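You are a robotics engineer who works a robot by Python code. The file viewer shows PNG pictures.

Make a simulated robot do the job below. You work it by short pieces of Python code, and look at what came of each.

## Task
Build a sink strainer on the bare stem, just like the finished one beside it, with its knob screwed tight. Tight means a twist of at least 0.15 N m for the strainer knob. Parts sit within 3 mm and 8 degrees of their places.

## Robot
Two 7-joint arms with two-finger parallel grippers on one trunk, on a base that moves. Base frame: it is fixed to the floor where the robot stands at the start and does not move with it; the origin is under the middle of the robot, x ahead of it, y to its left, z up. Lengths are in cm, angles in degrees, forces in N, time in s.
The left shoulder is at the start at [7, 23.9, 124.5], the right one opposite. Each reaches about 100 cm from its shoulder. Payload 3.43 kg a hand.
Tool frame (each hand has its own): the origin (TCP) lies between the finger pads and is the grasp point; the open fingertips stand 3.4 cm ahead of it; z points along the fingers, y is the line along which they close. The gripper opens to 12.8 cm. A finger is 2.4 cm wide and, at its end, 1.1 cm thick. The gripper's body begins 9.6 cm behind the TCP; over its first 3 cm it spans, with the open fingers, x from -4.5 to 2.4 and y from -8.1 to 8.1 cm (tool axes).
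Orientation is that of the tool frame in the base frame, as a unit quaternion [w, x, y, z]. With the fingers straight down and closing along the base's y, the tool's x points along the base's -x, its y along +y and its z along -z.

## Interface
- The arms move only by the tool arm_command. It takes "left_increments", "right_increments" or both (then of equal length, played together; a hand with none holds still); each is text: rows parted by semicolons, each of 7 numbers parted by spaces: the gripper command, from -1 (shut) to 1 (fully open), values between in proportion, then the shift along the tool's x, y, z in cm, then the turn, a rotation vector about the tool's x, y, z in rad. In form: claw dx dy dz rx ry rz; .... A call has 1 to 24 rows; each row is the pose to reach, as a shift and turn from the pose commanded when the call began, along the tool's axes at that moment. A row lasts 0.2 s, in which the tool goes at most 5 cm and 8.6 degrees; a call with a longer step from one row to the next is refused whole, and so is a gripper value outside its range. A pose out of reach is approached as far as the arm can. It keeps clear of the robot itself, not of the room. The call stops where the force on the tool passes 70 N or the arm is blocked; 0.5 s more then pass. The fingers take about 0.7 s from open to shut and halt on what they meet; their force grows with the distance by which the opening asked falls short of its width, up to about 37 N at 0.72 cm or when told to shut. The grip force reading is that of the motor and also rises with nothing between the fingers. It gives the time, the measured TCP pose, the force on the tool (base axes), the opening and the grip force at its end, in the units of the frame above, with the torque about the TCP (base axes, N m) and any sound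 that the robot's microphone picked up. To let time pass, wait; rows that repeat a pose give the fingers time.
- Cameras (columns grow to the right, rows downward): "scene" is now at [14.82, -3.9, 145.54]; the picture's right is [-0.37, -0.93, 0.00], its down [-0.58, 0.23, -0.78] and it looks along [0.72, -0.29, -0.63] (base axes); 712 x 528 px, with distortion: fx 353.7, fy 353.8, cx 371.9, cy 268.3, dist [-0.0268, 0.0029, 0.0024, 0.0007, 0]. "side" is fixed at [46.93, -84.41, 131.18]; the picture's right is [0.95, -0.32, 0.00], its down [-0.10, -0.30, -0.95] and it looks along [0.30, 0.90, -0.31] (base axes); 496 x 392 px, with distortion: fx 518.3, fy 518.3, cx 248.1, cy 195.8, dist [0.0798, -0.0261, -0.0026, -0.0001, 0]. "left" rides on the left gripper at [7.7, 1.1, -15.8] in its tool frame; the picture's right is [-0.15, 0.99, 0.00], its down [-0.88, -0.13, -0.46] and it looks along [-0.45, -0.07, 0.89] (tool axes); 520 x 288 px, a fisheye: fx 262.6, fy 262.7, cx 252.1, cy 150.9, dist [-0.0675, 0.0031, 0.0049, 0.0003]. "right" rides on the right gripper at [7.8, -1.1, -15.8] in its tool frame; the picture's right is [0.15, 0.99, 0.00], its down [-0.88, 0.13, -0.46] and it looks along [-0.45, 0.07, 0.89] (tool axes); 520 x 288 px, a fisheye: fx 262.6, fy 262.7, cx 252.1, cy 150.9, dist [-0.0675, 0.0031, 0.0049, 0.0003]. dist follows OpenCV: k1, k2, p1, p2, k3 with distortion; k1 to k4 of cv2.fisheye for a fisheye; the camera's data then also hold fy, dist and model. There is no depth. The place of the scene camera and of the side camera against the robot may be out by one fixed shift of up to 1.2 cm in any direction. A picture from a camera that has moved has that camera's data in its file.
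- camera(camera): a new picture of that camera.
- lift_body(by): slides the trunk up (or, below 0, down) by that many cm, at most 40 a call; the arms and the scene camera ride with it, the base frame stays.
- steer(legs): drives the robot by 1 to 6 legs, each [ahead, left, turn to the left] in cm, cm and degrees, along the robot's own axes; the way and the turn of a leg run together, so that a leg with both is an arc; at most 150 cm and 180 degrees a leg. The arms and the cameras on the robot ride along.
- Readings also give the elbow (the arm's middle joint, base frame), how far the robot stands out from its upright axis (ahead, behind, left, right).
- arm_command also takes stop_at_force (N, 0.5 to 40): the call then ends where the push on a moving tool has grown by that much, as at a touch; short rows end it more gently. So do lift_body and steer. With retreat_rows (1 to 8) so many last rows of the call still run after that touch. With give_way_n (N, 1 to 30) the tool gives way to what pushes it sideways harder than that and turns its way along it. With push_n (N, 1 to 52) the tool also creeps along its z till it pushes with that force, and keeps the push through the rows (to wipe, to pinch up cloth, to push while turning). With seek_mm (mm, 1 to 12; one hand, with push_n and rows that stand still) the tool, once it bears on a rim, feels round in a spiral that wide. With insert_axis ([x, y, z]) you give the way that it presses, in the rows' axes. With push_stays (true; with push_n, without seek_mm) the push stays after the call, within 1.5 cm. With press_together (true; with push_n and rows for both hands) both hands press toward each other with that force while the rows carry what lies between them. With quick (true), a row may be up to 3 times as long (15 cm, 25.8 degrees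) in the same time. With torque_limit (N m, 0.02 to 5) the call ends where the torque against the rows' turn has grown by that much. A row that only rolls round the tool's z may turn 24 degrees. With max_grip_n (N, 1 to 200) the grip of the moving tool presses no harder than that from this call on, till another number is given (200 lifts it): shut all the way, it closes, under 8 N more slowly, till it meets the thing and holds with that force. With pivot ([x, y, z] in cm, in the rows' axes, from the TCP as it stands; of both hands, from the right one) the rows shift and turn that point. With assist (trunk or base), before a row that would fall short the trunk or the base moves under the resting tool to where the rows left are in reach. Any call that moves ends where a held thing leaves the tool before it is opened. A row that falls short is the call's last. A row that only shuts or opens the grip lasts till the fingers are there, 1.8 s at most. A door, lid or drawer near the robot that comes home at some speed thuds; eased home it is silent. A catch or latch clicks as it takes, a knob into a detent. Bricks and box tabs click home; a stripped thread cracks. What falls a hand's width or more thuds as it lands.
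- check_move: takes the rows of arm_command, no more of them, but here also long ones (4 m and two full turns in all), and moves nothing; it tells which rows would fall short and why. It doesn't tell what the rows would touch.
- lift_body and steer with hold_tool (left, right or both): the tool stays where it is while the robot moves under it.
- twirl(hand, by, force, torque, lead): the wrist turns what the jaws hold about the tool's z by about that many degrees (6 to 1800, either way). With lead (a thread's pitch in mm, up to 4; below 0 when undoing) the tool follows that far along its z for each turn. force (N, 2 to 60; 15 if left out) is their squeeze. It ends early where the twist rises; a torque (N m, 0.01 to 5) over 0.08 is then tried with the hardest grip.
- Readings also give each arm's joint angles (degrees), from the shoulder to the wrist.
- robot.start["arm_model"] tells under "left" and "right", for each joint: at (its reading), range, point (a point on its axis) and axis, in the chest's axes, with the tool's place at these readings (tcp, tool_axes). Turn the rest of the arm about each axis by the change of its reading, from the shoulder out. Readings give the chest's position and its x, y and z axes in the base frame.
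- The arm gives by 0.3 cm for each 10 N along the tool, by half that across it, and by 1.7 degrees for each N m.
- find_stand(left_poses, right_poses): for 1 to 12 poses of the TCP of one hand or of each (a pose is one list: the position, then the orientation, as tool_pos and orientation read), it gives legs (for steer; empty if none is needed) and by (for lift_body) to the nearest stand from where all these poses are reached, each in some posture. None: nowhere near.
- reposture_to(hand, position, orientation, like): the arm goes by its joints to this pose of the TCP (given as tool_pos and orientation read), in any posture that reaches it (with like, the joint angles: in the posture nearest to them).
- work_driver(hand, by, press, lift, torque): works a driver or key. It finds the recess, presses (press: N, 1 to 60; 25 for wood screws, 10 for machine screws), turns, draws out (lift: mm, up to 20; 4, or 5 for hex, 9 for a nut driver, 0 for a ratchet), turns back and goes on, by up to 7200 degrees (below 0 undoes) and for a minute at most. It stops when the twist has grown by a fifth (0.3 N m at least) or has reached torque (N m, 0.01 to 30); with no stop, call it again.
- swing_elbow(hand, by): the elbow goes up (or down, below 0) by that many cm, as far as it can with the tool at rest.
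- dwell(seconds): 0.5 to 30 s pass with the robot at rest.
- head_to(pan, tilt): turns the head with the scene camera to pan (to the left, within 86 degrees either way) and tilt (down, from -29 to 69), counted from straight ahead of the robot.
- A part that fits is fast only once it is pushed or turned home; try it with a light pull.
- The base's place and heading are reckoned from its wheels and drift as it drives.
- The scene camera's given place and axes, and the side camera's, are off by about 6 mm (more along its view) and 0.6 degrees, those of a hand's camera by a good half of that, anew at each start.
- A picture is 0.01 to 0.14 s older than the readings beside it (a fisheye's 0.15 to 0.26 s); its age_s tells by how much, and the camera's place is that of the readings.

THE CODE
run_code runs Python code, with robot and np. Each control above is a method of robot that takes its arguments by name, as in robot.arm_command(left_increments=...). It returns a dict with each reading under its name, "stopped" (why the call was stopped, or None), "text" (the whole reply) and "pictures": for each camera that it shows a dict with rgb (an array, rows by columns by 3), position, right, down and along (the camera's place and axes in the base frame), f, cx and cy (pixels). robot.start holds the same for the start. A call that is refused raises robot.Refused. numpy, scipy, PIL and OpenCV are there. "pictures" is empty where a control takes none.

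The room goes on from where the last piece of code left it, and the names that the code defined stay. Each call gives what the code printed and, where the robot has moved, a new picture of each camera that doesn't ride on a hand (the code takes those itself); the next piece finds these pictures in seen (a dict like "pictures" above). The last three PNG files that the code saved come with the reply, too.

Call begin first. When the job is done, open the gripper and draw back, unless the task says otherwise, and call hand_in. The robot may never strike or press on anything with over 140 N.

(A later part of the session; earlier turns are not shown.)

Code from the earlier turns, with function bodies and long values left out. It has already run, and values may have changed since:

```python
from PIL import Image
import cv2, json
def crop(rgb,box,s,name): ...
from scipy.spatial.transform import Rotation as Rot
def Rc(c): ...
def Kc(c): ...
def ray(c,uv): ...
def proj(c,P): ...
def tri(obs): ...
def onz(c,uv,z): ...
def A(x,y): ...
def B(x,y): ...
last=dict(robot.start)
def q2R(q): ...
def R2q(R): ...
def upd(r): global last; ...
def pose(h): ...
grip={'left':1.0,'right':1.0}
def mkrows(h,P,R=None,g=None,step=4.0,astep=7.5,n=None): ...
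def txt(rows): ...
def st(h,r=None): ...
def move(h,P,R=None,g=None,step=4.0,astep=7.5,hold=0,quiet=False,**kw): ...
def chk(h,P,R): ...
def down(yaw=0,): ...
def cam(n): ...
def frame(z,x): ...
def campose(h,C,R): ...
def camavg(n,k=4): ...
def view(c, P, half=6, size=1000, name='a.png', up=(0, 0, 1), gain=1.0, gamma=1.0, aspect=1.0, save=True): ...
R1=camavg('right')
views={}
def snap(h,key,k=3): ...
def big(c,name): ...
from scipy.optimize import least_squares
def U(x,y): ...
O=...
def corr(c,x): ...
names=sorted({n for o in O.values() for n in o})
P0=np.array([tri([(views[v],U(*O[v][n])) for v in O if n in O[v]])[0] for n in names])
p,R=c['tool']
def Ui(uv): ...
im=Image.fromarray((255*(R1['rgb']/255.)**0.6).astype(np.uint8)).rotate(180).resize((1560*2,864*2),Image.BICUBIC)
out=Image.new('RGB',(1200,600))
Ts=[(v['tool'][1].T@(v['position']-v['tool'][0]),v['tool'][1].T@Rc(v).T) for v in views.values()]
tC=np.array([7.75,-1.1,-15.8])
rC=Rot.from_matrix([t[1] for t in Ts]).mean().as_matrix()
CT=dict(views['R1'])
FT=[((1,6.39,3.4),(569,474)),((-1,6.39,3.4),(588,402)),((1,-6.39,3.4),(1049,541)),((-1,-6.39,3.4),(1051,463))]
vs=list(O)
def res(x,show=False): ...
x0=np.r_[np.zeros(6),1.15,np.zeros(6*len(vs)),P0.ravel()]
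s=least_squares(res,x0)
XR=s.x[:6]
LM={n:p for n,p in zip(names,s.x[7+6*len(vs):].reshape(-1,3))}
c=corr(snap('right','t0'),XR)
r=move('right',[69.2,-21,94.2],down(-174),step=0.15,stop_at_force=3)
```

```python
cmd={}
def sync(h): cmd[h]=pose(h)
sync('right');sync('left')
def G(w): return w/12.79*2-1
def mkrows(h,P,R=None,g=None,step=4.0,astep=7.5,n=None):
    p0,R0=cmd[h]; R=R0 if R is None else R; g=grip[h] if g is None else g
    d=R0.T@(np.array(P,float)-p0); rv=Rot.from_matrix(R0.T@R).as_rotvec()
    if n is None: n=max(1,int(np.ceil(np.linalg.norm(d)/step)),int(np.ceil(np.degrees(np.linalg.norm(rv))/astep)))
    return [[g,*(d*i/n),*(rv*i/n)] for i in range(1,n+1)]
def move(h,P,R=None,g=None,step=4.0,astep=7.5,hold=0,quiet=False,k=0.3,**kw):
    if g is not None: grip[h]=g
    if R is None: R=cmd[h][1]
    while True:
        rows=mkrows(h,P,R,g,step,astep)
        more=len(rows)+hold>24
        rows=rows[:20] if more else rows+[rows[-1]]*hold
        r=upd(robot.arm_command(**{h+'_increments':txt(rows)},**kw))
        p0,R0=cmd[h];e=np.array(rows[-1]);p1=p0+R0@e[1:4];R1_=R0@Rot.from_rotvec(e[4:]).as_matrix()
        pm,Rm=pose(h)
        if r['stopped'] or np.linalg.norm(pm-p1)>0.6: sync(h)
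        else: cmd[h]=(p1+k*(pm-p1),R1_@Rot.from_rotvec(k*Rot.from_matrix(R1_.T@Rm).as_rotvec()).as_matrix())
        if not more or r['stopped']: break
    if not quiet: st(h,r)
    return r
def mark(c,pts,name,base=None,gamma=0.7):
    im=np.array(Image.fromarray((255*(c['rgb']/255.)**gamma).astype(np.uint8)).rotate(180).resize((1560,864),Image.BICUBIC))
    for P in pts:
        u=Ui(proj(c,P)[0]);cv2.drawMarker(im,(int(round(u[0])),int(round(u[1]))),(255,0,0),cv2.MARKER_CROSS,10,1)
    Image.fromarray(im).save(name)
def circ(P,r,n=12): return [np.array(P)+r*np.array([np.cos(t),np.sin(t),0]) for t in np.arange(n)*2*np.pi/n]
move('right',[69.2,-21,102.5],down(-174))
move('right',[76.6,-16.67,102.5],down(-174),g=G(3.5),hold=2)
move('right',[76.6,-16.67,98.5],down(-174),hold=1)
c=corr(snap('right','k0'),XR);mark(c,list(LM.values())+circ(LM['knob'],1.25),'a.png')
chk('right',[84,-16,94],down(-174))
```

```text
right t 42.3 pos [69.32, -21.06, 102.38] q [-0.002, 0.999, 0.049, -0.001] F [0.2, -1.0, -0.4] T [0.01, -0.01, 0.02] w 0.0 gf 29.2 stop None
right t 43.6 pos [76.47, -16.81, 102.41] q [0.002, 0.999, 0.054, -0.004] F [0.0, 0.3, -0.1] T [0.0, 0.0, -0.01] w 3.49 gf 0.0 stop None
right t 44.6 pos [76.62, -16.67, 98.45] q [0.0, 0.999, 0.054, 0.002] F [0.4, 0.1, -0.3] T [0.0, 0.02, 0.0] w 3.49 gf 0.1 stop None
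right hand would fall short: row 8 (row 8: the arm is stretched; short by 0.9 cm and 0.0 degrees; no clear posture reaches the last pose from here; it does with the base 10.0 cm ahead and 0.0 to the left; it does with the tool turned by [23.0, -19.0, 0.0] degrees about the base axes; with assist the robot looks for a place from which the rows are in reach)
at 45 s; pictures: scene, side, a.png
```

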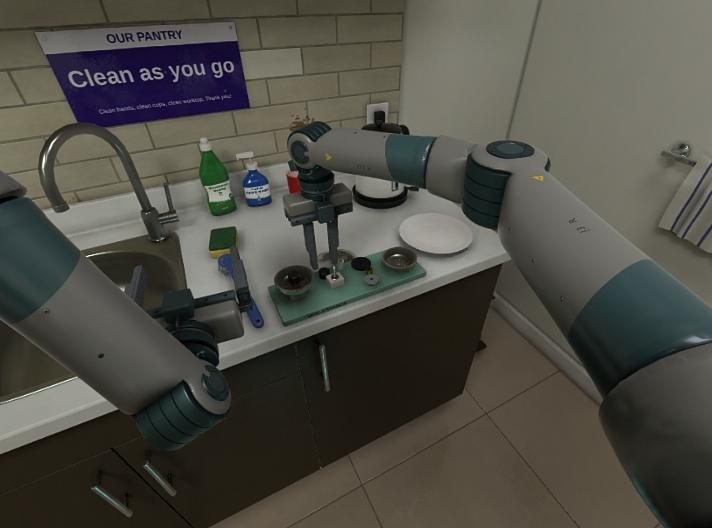

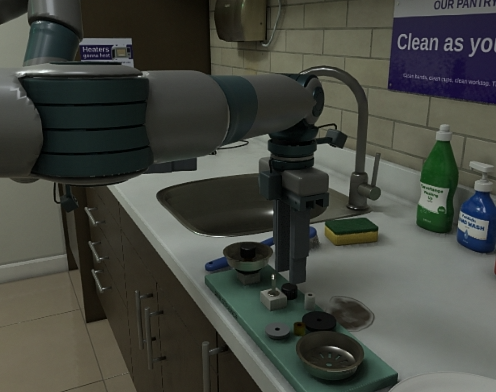

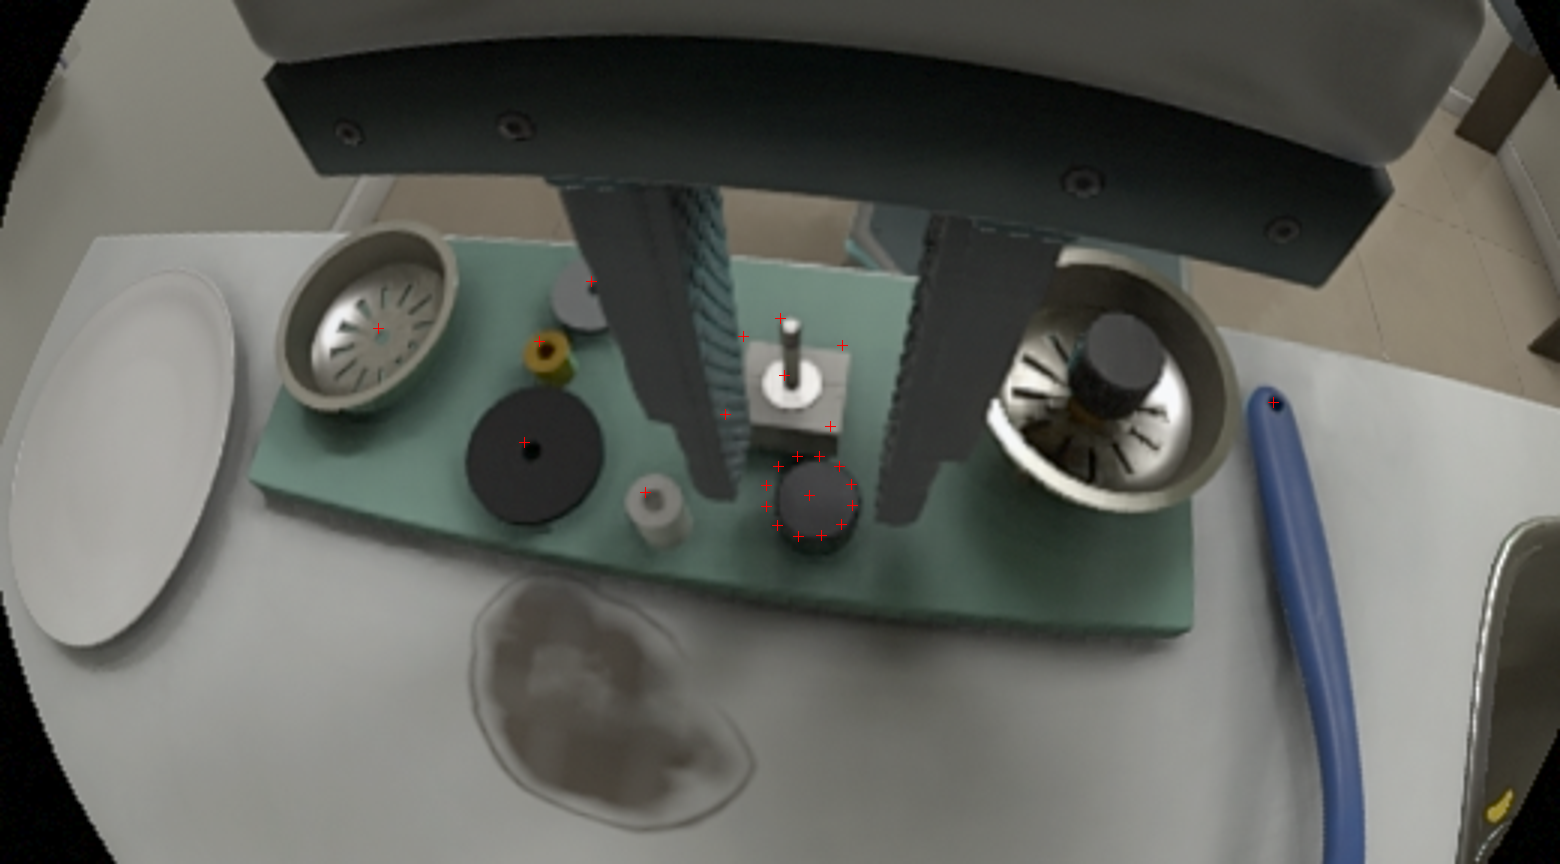

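```python
O['t0']=dict(grey=(621,487),brass=(563,577),white=(716,794),black=(556,706),bh=(359,523),knob=(909,786),fl=(880,640),tip=(891,612),NR=(822,581),NL=(948,594),FL=(938,702),FR=(807,690),brush=(1385,585),BR=(225,679))
O['k0']=dict(brass=(545,350),white=(653,499),black=(532,451),bh=(381,337),knob=(817,501),fl=(791,384),tip=(790,327),NL=(850,353),FL=(838,434),brush=(1276,403),BR=(251,480),BL=(1191,627))
O['R6'].update(BR=(443,663),BL=(1293,712));O['R1'].update(BR=(1157,546),BL=(360,514));O['R4'].update(BR=(868,275))
def BA():
    global names,vs,XR,LM,PV
    names=sorted({n for o in O.values() for n in o});vs=list(O)
    P0=np.array([tri([(views[v],U(*O[v][n])) for v in O if n in O[v]])[0] for n in names])
    def res(x,show=False):
        Ps=x[7+6*len(vs):].reshape(-1,3);r=[]
        for i,v in enumerate(vs):
            c=corr(corr(views[v],x[7+6*i:13+6*i]),x[:6])
            e=np.array([proj(c,Ps[names.index(n)])[0]-U(*uv) for n,uv in O[v].items()]);r+=list(e.ravel()/0.4)
            if show: print(v,'rms',np.sqrt((e**2).mean()).round(2),x[7+6*i:10+6*i].round(2),np.degrees(x[10+6*i:13+6*i]).round(2))
            r+=list(x[7+6*i:10+6*i]/0.1)+list(x[10+6*i:13+6*i]/0.004)
        for t,uv in FT: r+=list((proj(corr(CT,x[:6]),[t[0]*x[6],t[1],t[2]])[0]-U(*uv))/0.4)
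        return np.r_[r,x[:3]/0.35,x[3:6]/0.007]
    s=least_squares(res,np.r_[XR,1.1,np.zeros(6*len(vs)),P0.ravel()]);res(s.x,True)
    XR=s.x[:6];print(XR[:3].round(3),np.degrees(XR[3:]).round(2));LM={n:p for n,p in zip(names,s.x[7+6*len(vs):].reshape(-1,3))}
    for n in names: print(n,LM[n].round(2))
BA()
CTc=corr(CT,XR)
def locate(c,obs,quiet=False):
    # returns camera in map frame, tool pose in map frame
    def res(x):
        cc=corr(corr(c,x),XR)
        return np.r_[np.ravel([proj(cc,LM[n])[0]-U(*uv) for n,uv in obs.items()])/0.4,x[:3]/0.15,x[3:]/0.004]
    s=least_squares(res,np.zeros(6));cc=corr(corr(c,s.x),XR)
    R=Rc(cc).T@Rc(CTc);p=cc['position']-R@CTc['position']
    if not quiet: print('fit rms px',(0.4*np.sqrt(np.mean(s.fun[:-6]**2))).round(2),'tool in map',p.round(2),'reading',c['tool'][0],'z axis',R[:,2].round(4),'tips centre',(p+3.4*R[:,2]).round(2))
    return cc,p,R
cc,p,R=locate(views['k0'],O['k0']);print(cmd['right'][0])
chk('right',[81.3,-14,93.8],down(-174))
```

```text
R1 rms 0.28 [ 0.09 -0.07 -0.02] [0.3  0.2  0.29]
R3 rms 0.29 [ 0.06 -0.04  0.05] [0.15 0.01 0.03]
R4 rms 0.28 [-0.01 -0.08  0.01] [ 0.07  0.21 -0.37]
R2 rms 0.37 [ 0.02 -0.06  0.01] [0.04 0.03 0.02]
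R5 rms 0.24 [ 0.02  0.04 -0.09] [-0.01  0.08  0.2 ]
R6 rms 0.26 [-0.04 -0.12 -0.02] [ 0.28  0.28 -0.43]
t0 rms 0.28 [ 0.13 -0.03 -0.05] [-0.12 -0.05  0.15]
k0 rms 0.22 [ 0.12  0.08 -0.05] [-0.09  0.06  0.28]
[ 0.163 -0.084  0.321] [0.31 0.11 0.03]
BL [77.6  -3.89 91.45]
BR [ 81.3  -38.15  91.32]
FL [ 74.48 -16.47  93.28]
FR [ 74.83 -19.59  93.17]
NL [ 71.71 -16.76  93.29]
NR [ 72.06 -19.89  93.12]
bh [ 74.18 -34.26  91.76]
black [ 77.1  -25.72  92.47]
brass [ 73.76 -26.49  92.94]
brush [68.26 -0.38 91.24]
fl [ 73.29 -18.19  93.48]
grey [ 70.74 -25.93  92.4 ]
knob [ 76.6  -16.59  92.98]
tip [ 73.25 -18.22  96.56]
white [ 77.96 -20.96  93.75]
fit rms px 0.22 tool in map [ 76.59 -16.75  98.69] reading [ 76.62 -16.67  98.45] z axis [ 0.0037 -0.0012 -1.    ] tips centre [ 76.61 -16.75  95.29]
[ 76.606 -16.67   98.485]
every row is in reach
at 45 s; pictures: scene, side
```

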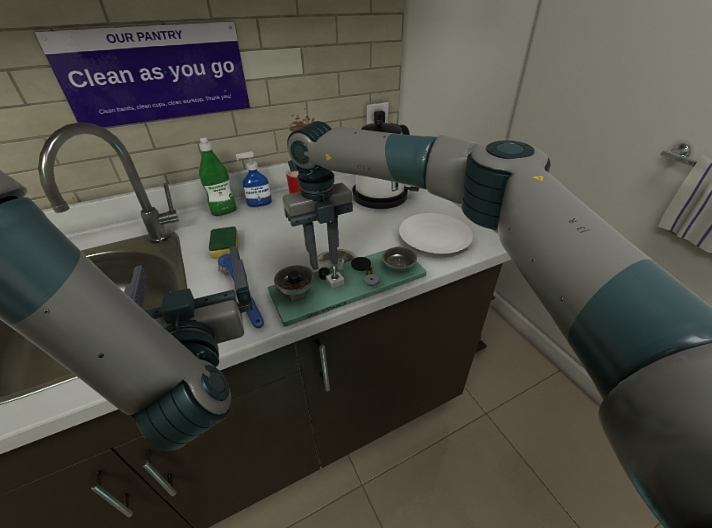

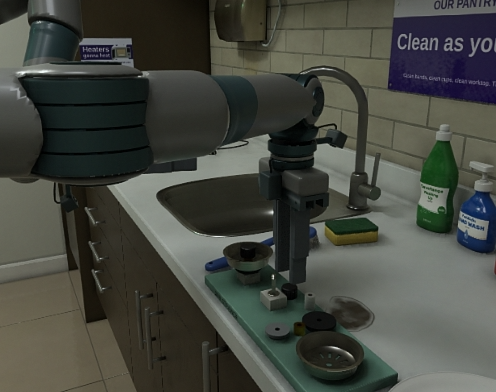

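```python
p0=cmd['right'][0].copy()
move('right',p0+[0.03,0.15,-3.2],step=0.5,stop_at_force=4,k=0)
c=corr(snap('right','k1'),XR);mark(c,[],'a.png')
move('right',cmd['right'][0],g=-1,hold=4,max_grip_n=15,k=0)
c=corr(snap('right','k2'),XR);mark(c,[],'b.png')
```

```text
right t 46.7 pos [76.66, -16.47, 95.44] q [0.0, 0.999, 0.054, 0.002] F [0.9, -0.9, -0.3] T [-0.02, 0.0, 0.03] w 3.49 gf 0.1 stop None
right t 48.4 pos [76.69, -16.45, 95.41] q [-0.001, 0.999, 0.054, 0.001] F [0.7, 0.2, -0.3] T [-0.02, 0.01, 0.0] w 2.44 gf 14.3 stop None
at 48 s; pictures: scene, side, a.png, b.png
```

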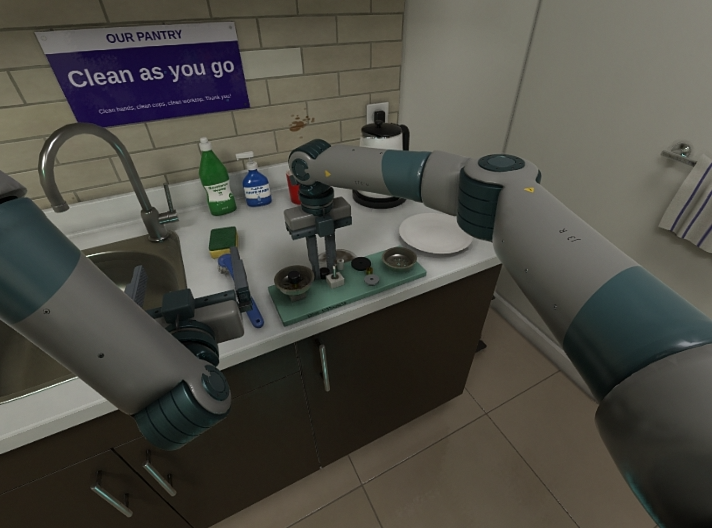

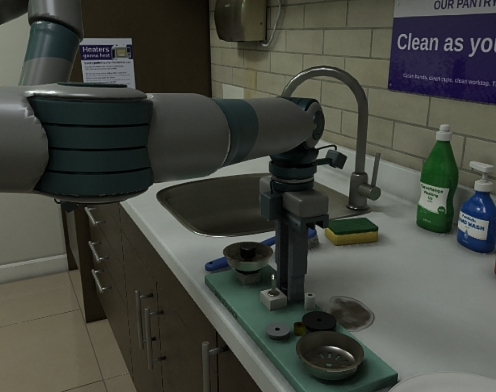

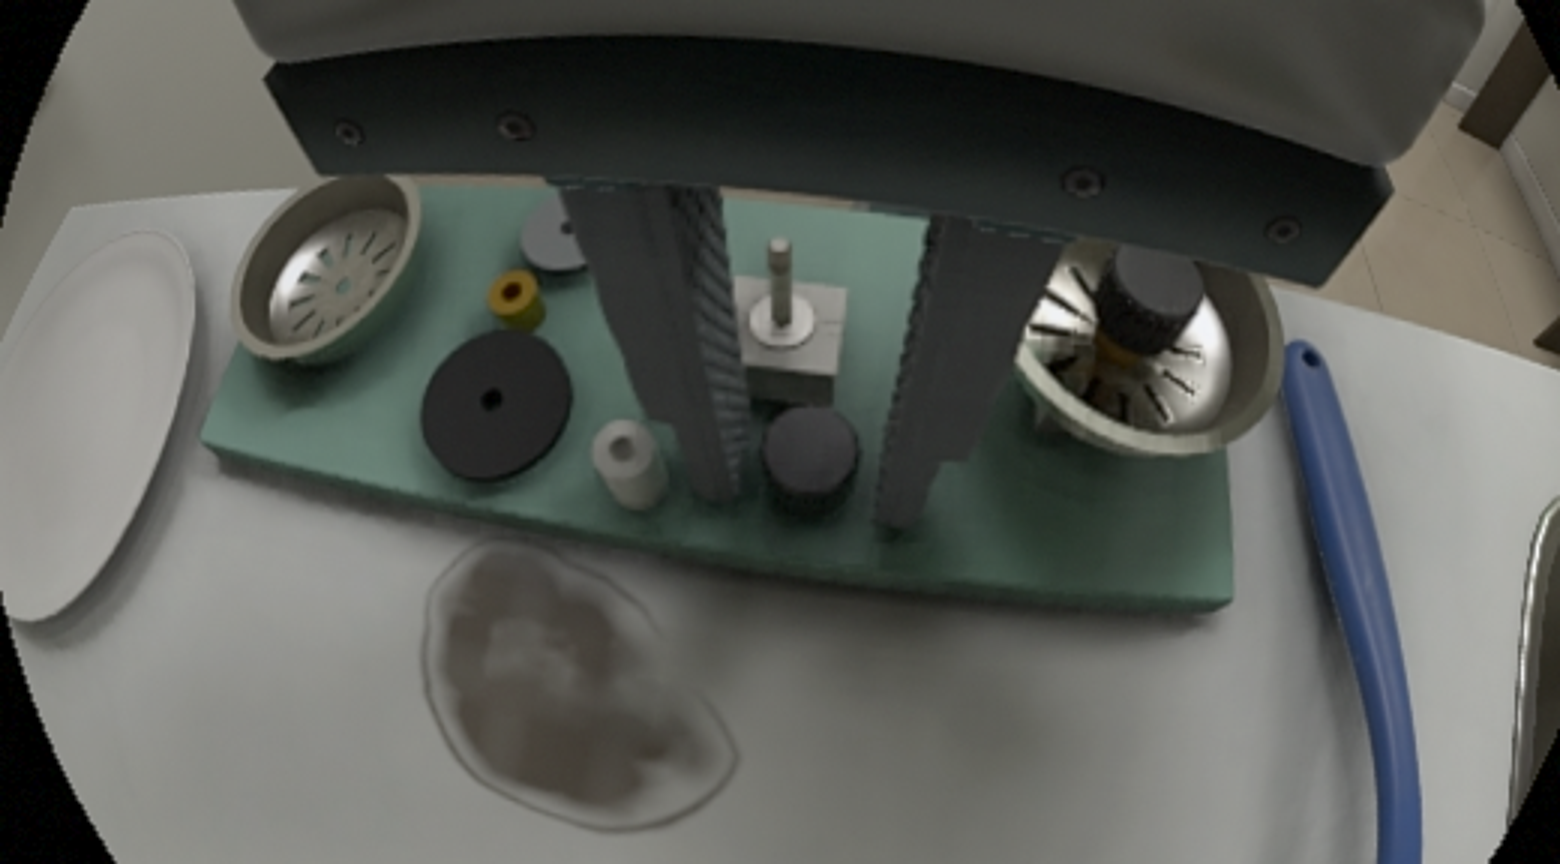

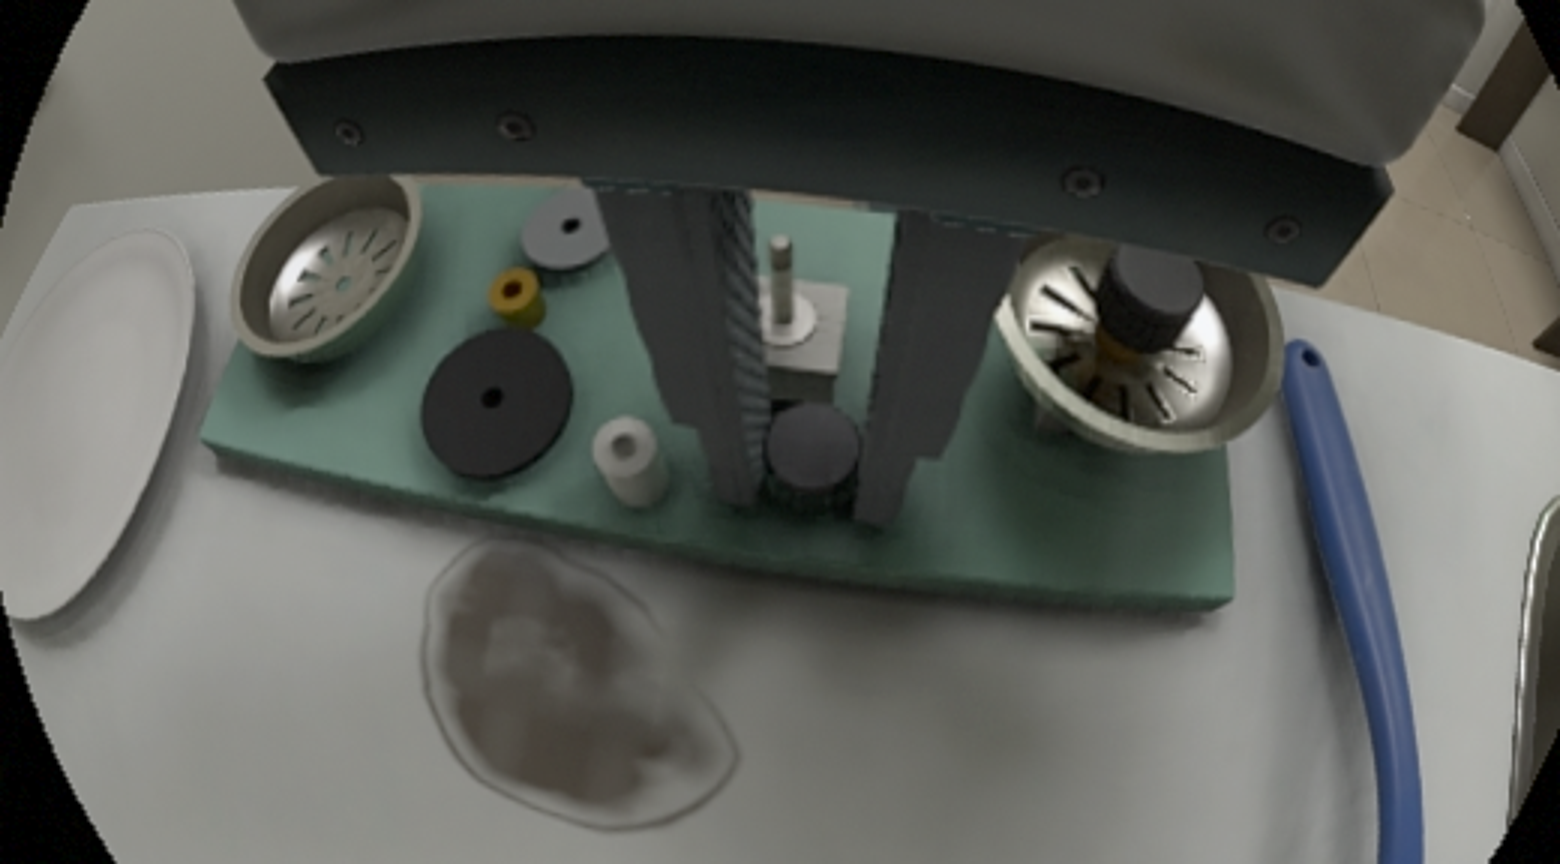

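```python
O['k1']=dict(brass=(511,291),white=(621,446),black=(491,399),bh=(343,285),knob=(811,448),fl=(782,321),tip=(779,246),NL=(847,288),FL=(837,375),brush=(1310,357),BR=(202,439),BL=(1233,596))
p0=cmd['right'][0].copy()
move('right',p0+[0.1,0,2.0],step=1,k=0)
move('right',[81.4,-14,97.2],step=2,hold=1)
move('right',[81.4,-14,94.8],step=1.2,hold=1)
r=move('right',[81.4,-14,93.0],step=0.12,stop_at_force=2.5)
print(last['right_joint angles'])
c=corr(snap('right','k3'),XR);mark(c,[],'a.png')
```

```text
right t 49.8 pos [76.77, -16.47, 97.4] q [-0.001, 0.999, 0.054, 0.001] F [-0.2, -0.5, -0.6] T [0.02, 0.01, 0.02] w 2.44 gf 13.7 stop None
right t 51.8 pos [81.43, -13.96, 97.28] q [-0.001, 0.999, 0.054, 0.001] F [0.0, 0.2, -0.6] T [0.0, -0.01, 0.03] w 2.44 gf 14.4 stop None
right t 52.9 pos [81.44, -13.86, 94.81] q [-0.001, 0.999, 0.054, 0.0] F [1.1, -0.1, -0.9] T [-0.02, 0.03, -0.01] w 2.44 gf 14.7 stop None
right t 56.0 pos [81.47, -13.97, 93.72] q [-0.001, 0.999, 0.054, 0.0] F [0.4, -0.1, 0.6] T [-0.03, -0.03, 0.0] w 2.44 gf 14.3 stop stopped in row 13 (right hand): the force on the tool changed by as much as was asked; the commanded pose now lies on the row's line, as far along as the tool got
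[86.3, 8.2, -93.8, 36.1, -88.7, 84.3, 21.9]
at 56 s; pictures: scene, side, a.png
```

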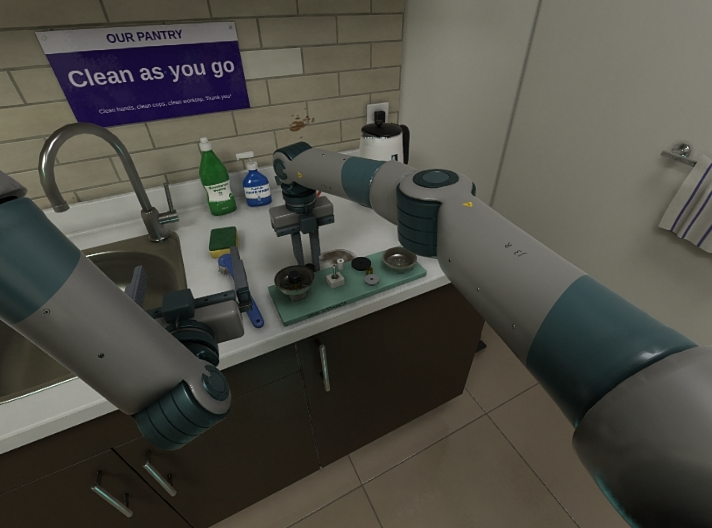

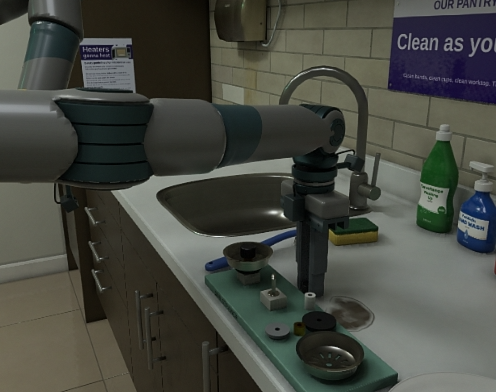

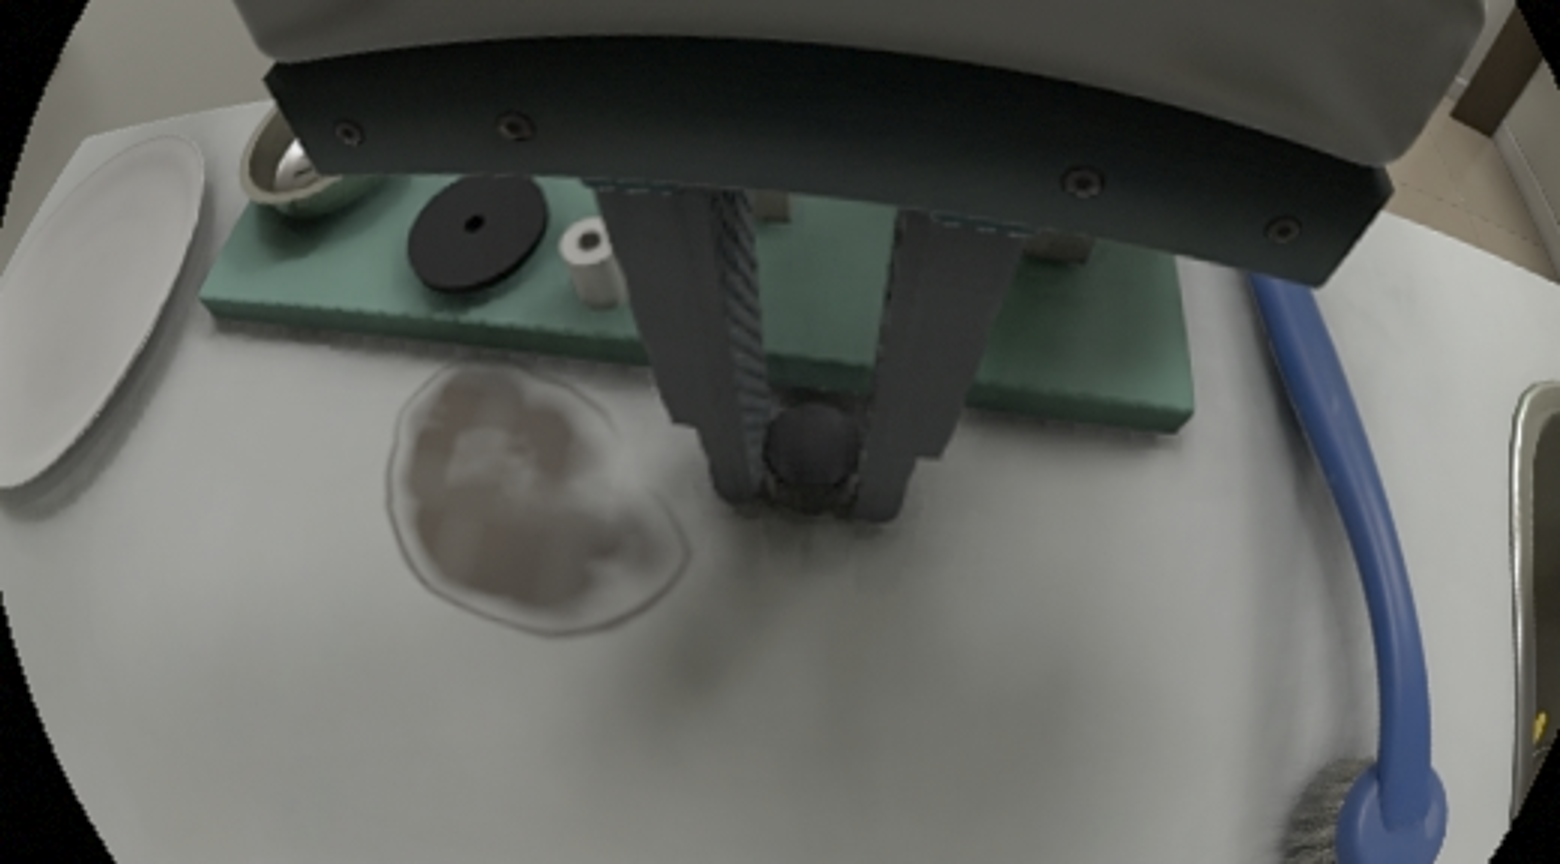

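```python
KNOB_PUT=cmd['right'][0].copy()
move('right',KNOB_PUT,g=G(3.6),hold=3,k=0)
move('right',KNOB_PUT+[0,0,6],step=1.5)
move('right',[78.5,-24,102],down(-145),g=G(5.5),step=3)
move('right',[77.1,-25.72,98.0],down(-145),step=2,hold=1)
c=corr(snap('right','s0'),XR);mark(c,list(LM.values())+circ(LM['black'],2.25),'a.png')
```

```text
right t 57.2 pos [81.48, -14.0, 93.69] q [-0.001, 0.999, 0.054, 0.0] F [0.3, 0.1, 0.1] T [0.03, 0.02, -0.01] w 3.62 gf 0.0 stop None
right t 59.0 pos [81.35, -14.04, 99.6] q [-0.001, 0.999, 0.054, 0.0] F [1.4, 0.8, -0.1] T [0.01, 0.04, 0.0] w 3.62 gf 0.1 stop None
right t 61.0 pos [78.33, -23.88, 102.0] q [0.001, 0.954, 0.298, 0.002] F [0.1, -0.4, 0.0] T [0.01, 0.02, 0.0] w 5.51 gf 0.1 stop None
right t 62.0 pos [77.07, -25.85, 98.07] q [0.002, 0.954, 0.298, 0.002] F [-0.9, 0.1, -0.1] T [-0.01, -0.02, 0.01] w 5.51 gf 0.1 stop None
at 62 s; pictures: scene, side, a.png
```

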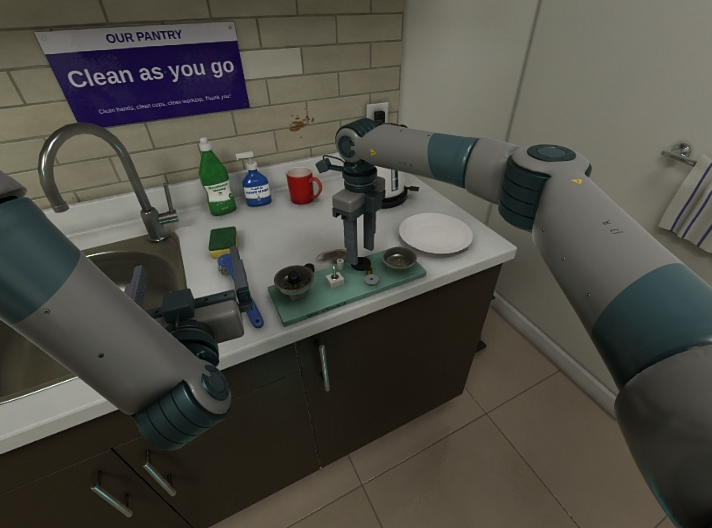

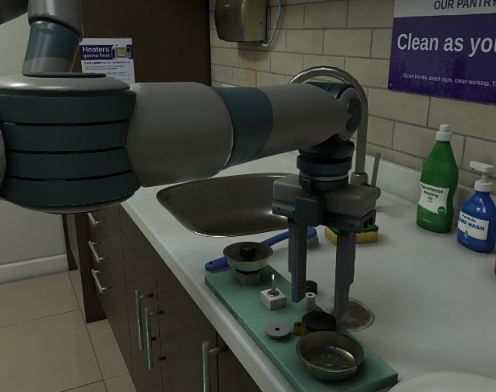

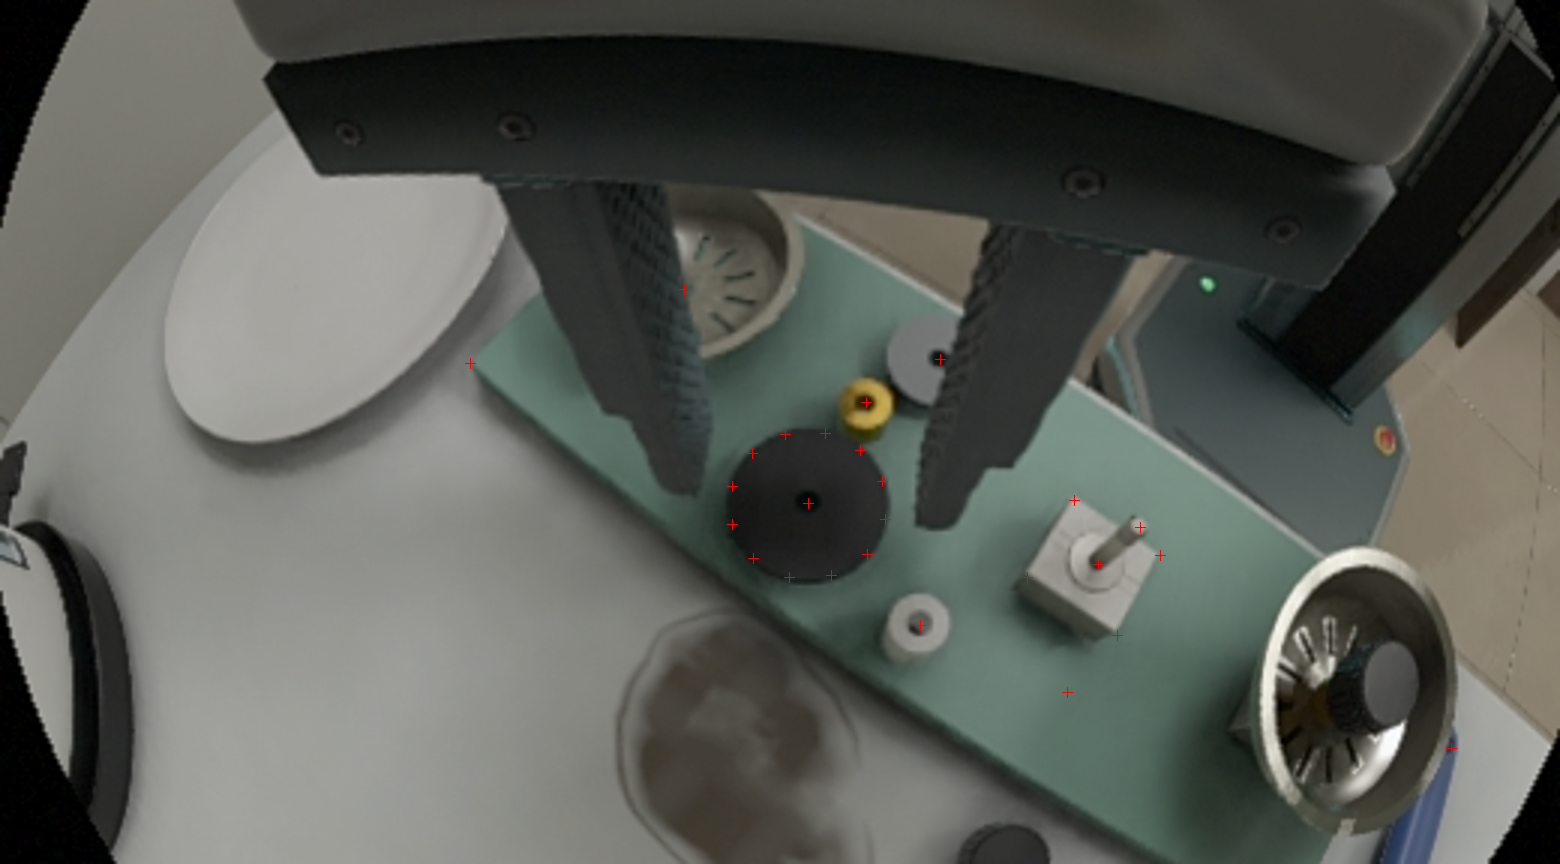

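```python
O['s0']=dict(brass=(865,402),white=(919,622),black=(808,501),grey=(938,358),fl=(1097,562),tip=(1137,525),NR=(1075,499),NL=(1160,553),FL=(1115,632),FR=(1026,572),BR=(471,362))
cc,p,R=locate(views['s0'],O['s0'])
tgt=np.r_[LM['black'][:2],91.72]
d=tgt-(p+3.4*R[:,2]);print(d)
p0=cmd['right'][0].copy()
move('right',p0+[d[0],d[1],-1.5],step=0.7,k=0)
move('right',p0+d,step=0.3,stop_at_force=4,k=0)
c=corr(snap('right','s1'),XR);mark(c,[],'a.png')
```

```text
fit rms px 0.32 tool in map [ 77.03 -25.62  98.2 ] reading [ 77.07 -25.85  98.07] z axis [ 0.0042 -0.0011 -1.    ] tips centre [ 77.05 -25.63  94.8 ]
[ 0.05690246 -0.09485089 -3.07929162]
right t 63.0 pos [77.13, -25.85, 96.55] q [0.001, 0.954, 0.298, 0.002] F [0.9, -0.5, 0.4] T [0.03, 0.03, 0.0] w 5.51 gf 0.1 stop None
right t 64.8 pos [76.94, -25.86, 94.9] q [0.001, 0.954, 0.298, 0.002] F [-0.6, 0.6, 1.9] T [0.05, 0.04, 0.0] w 5.52 gf 0.2 stop None
at 65 s; pictures: scene, side, a.png
```

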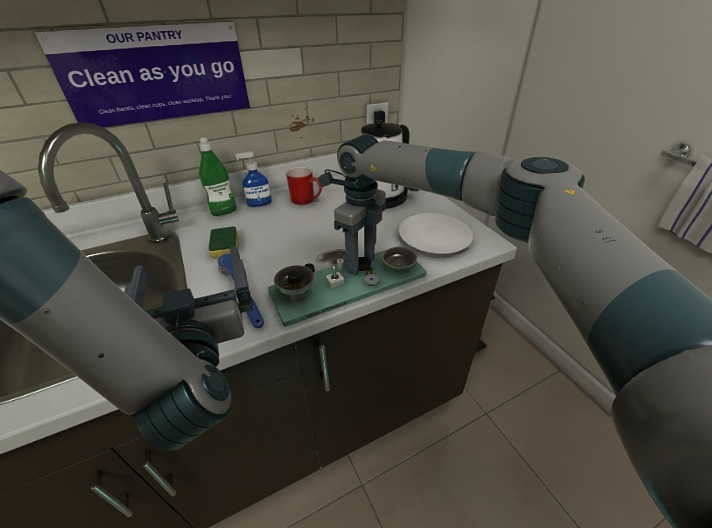

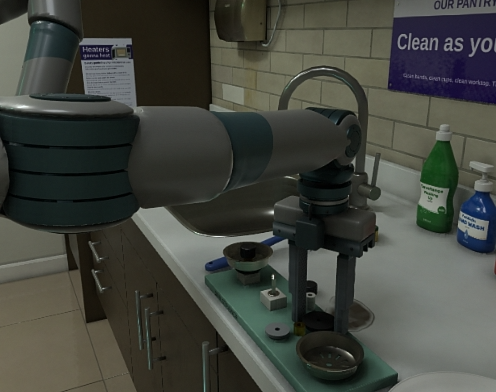

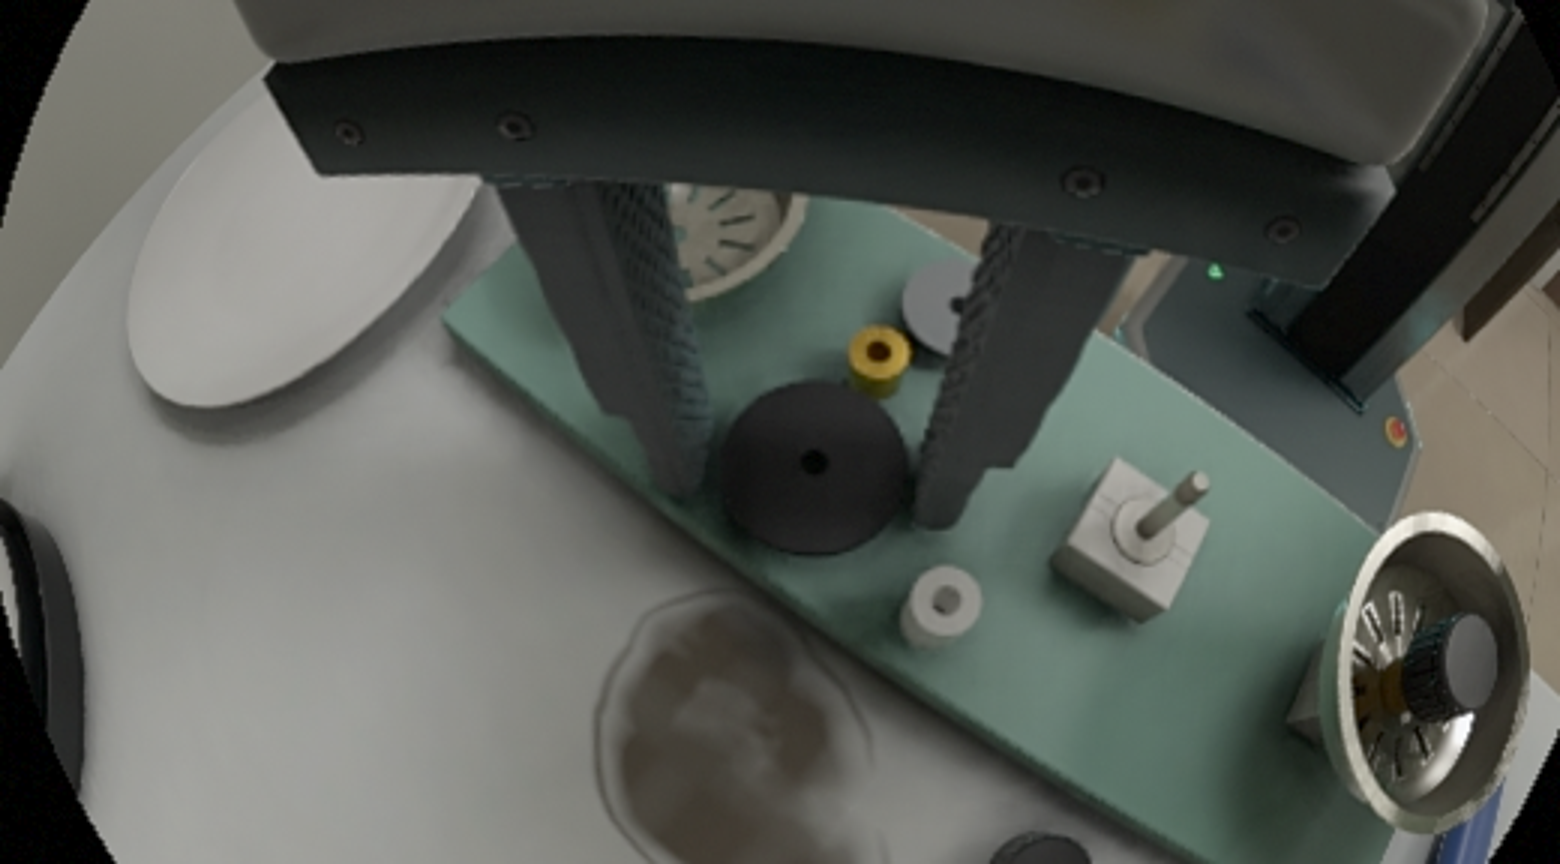

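```python
O['s1']=dict(brass=(879,351),white=(946,599),black=(814,461),fl=(1143,530),tip=(1198,483),NR=(1119,458),NL=(1210,519),FL=(1167,608),FR=(1066,541),BR=(444,317))
cc,p,R=locate(views['s1'],O['s1'])
print('seal top in tool',R.T@(LM['black']-p))
move('right',cmd['right'][0]+[0,0,0.12],k=0)
move('right',cmd['right'][0],g=-1,hold=4,max_grip_n=15,k=0)
c=corr(snap('right','s2'),XR);mark(c,[],'a.png')
move('right',cmd['right'][0]+[0,0,2],step=0.7,k=0)
move('right',cmd['right'][0]+[0,0,5],step=2)
c=corr(snap('right','s3'),XR);mark(c,[],'b.png')
```

```text
fit rms px 0.5 tool in map [ 77.1  -25.81  95.14] reading [ 76.94 -25.86  94.9 ] z axis [ 7.100e-03  6.000e-04 -9.999e-01] tips centre [ 77.13 -25.81  91.74]
seal top in tool [ 0.03116561 -0.08232596  2.67379308]
right t 65.1 pos [76.9, -25.85, 94.9] q [0.001, 0.954, 0.298, 0.001] F [-0.3, 0.7, 0.1] T [-0.02, -0.01, 0.02] w 5.51 gf 0.1 stop None
right t 66.7 pos [77.18, -25.95, 95.28] q [0.002, 0.954, 0.298, -0.002] F [0.3, 0.3, 0.5] T [-0.01, -0.05, 0.01] w 4.7 gf 12.5 stop None
right t 67.8 pos [77.22, -25.94, 97.09] q [0.002, 0.954, 0.298, -0.002] F [-0.1, -0.5, 0.0] T [0.01, -0.01, 0.01] w 4.7 gf 12.1 stop None
right t 68.9 pos [77.17, -25.87, 102.12] q [0.002, 0.954, 0.298, -0.002] F [-0.4, -0.6, -0.1] T [0.01, 0.02, 0.03] w 4.7 gf 12.4 stop None
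at 69 s; pictures: scene, side, a.png, b.png
```

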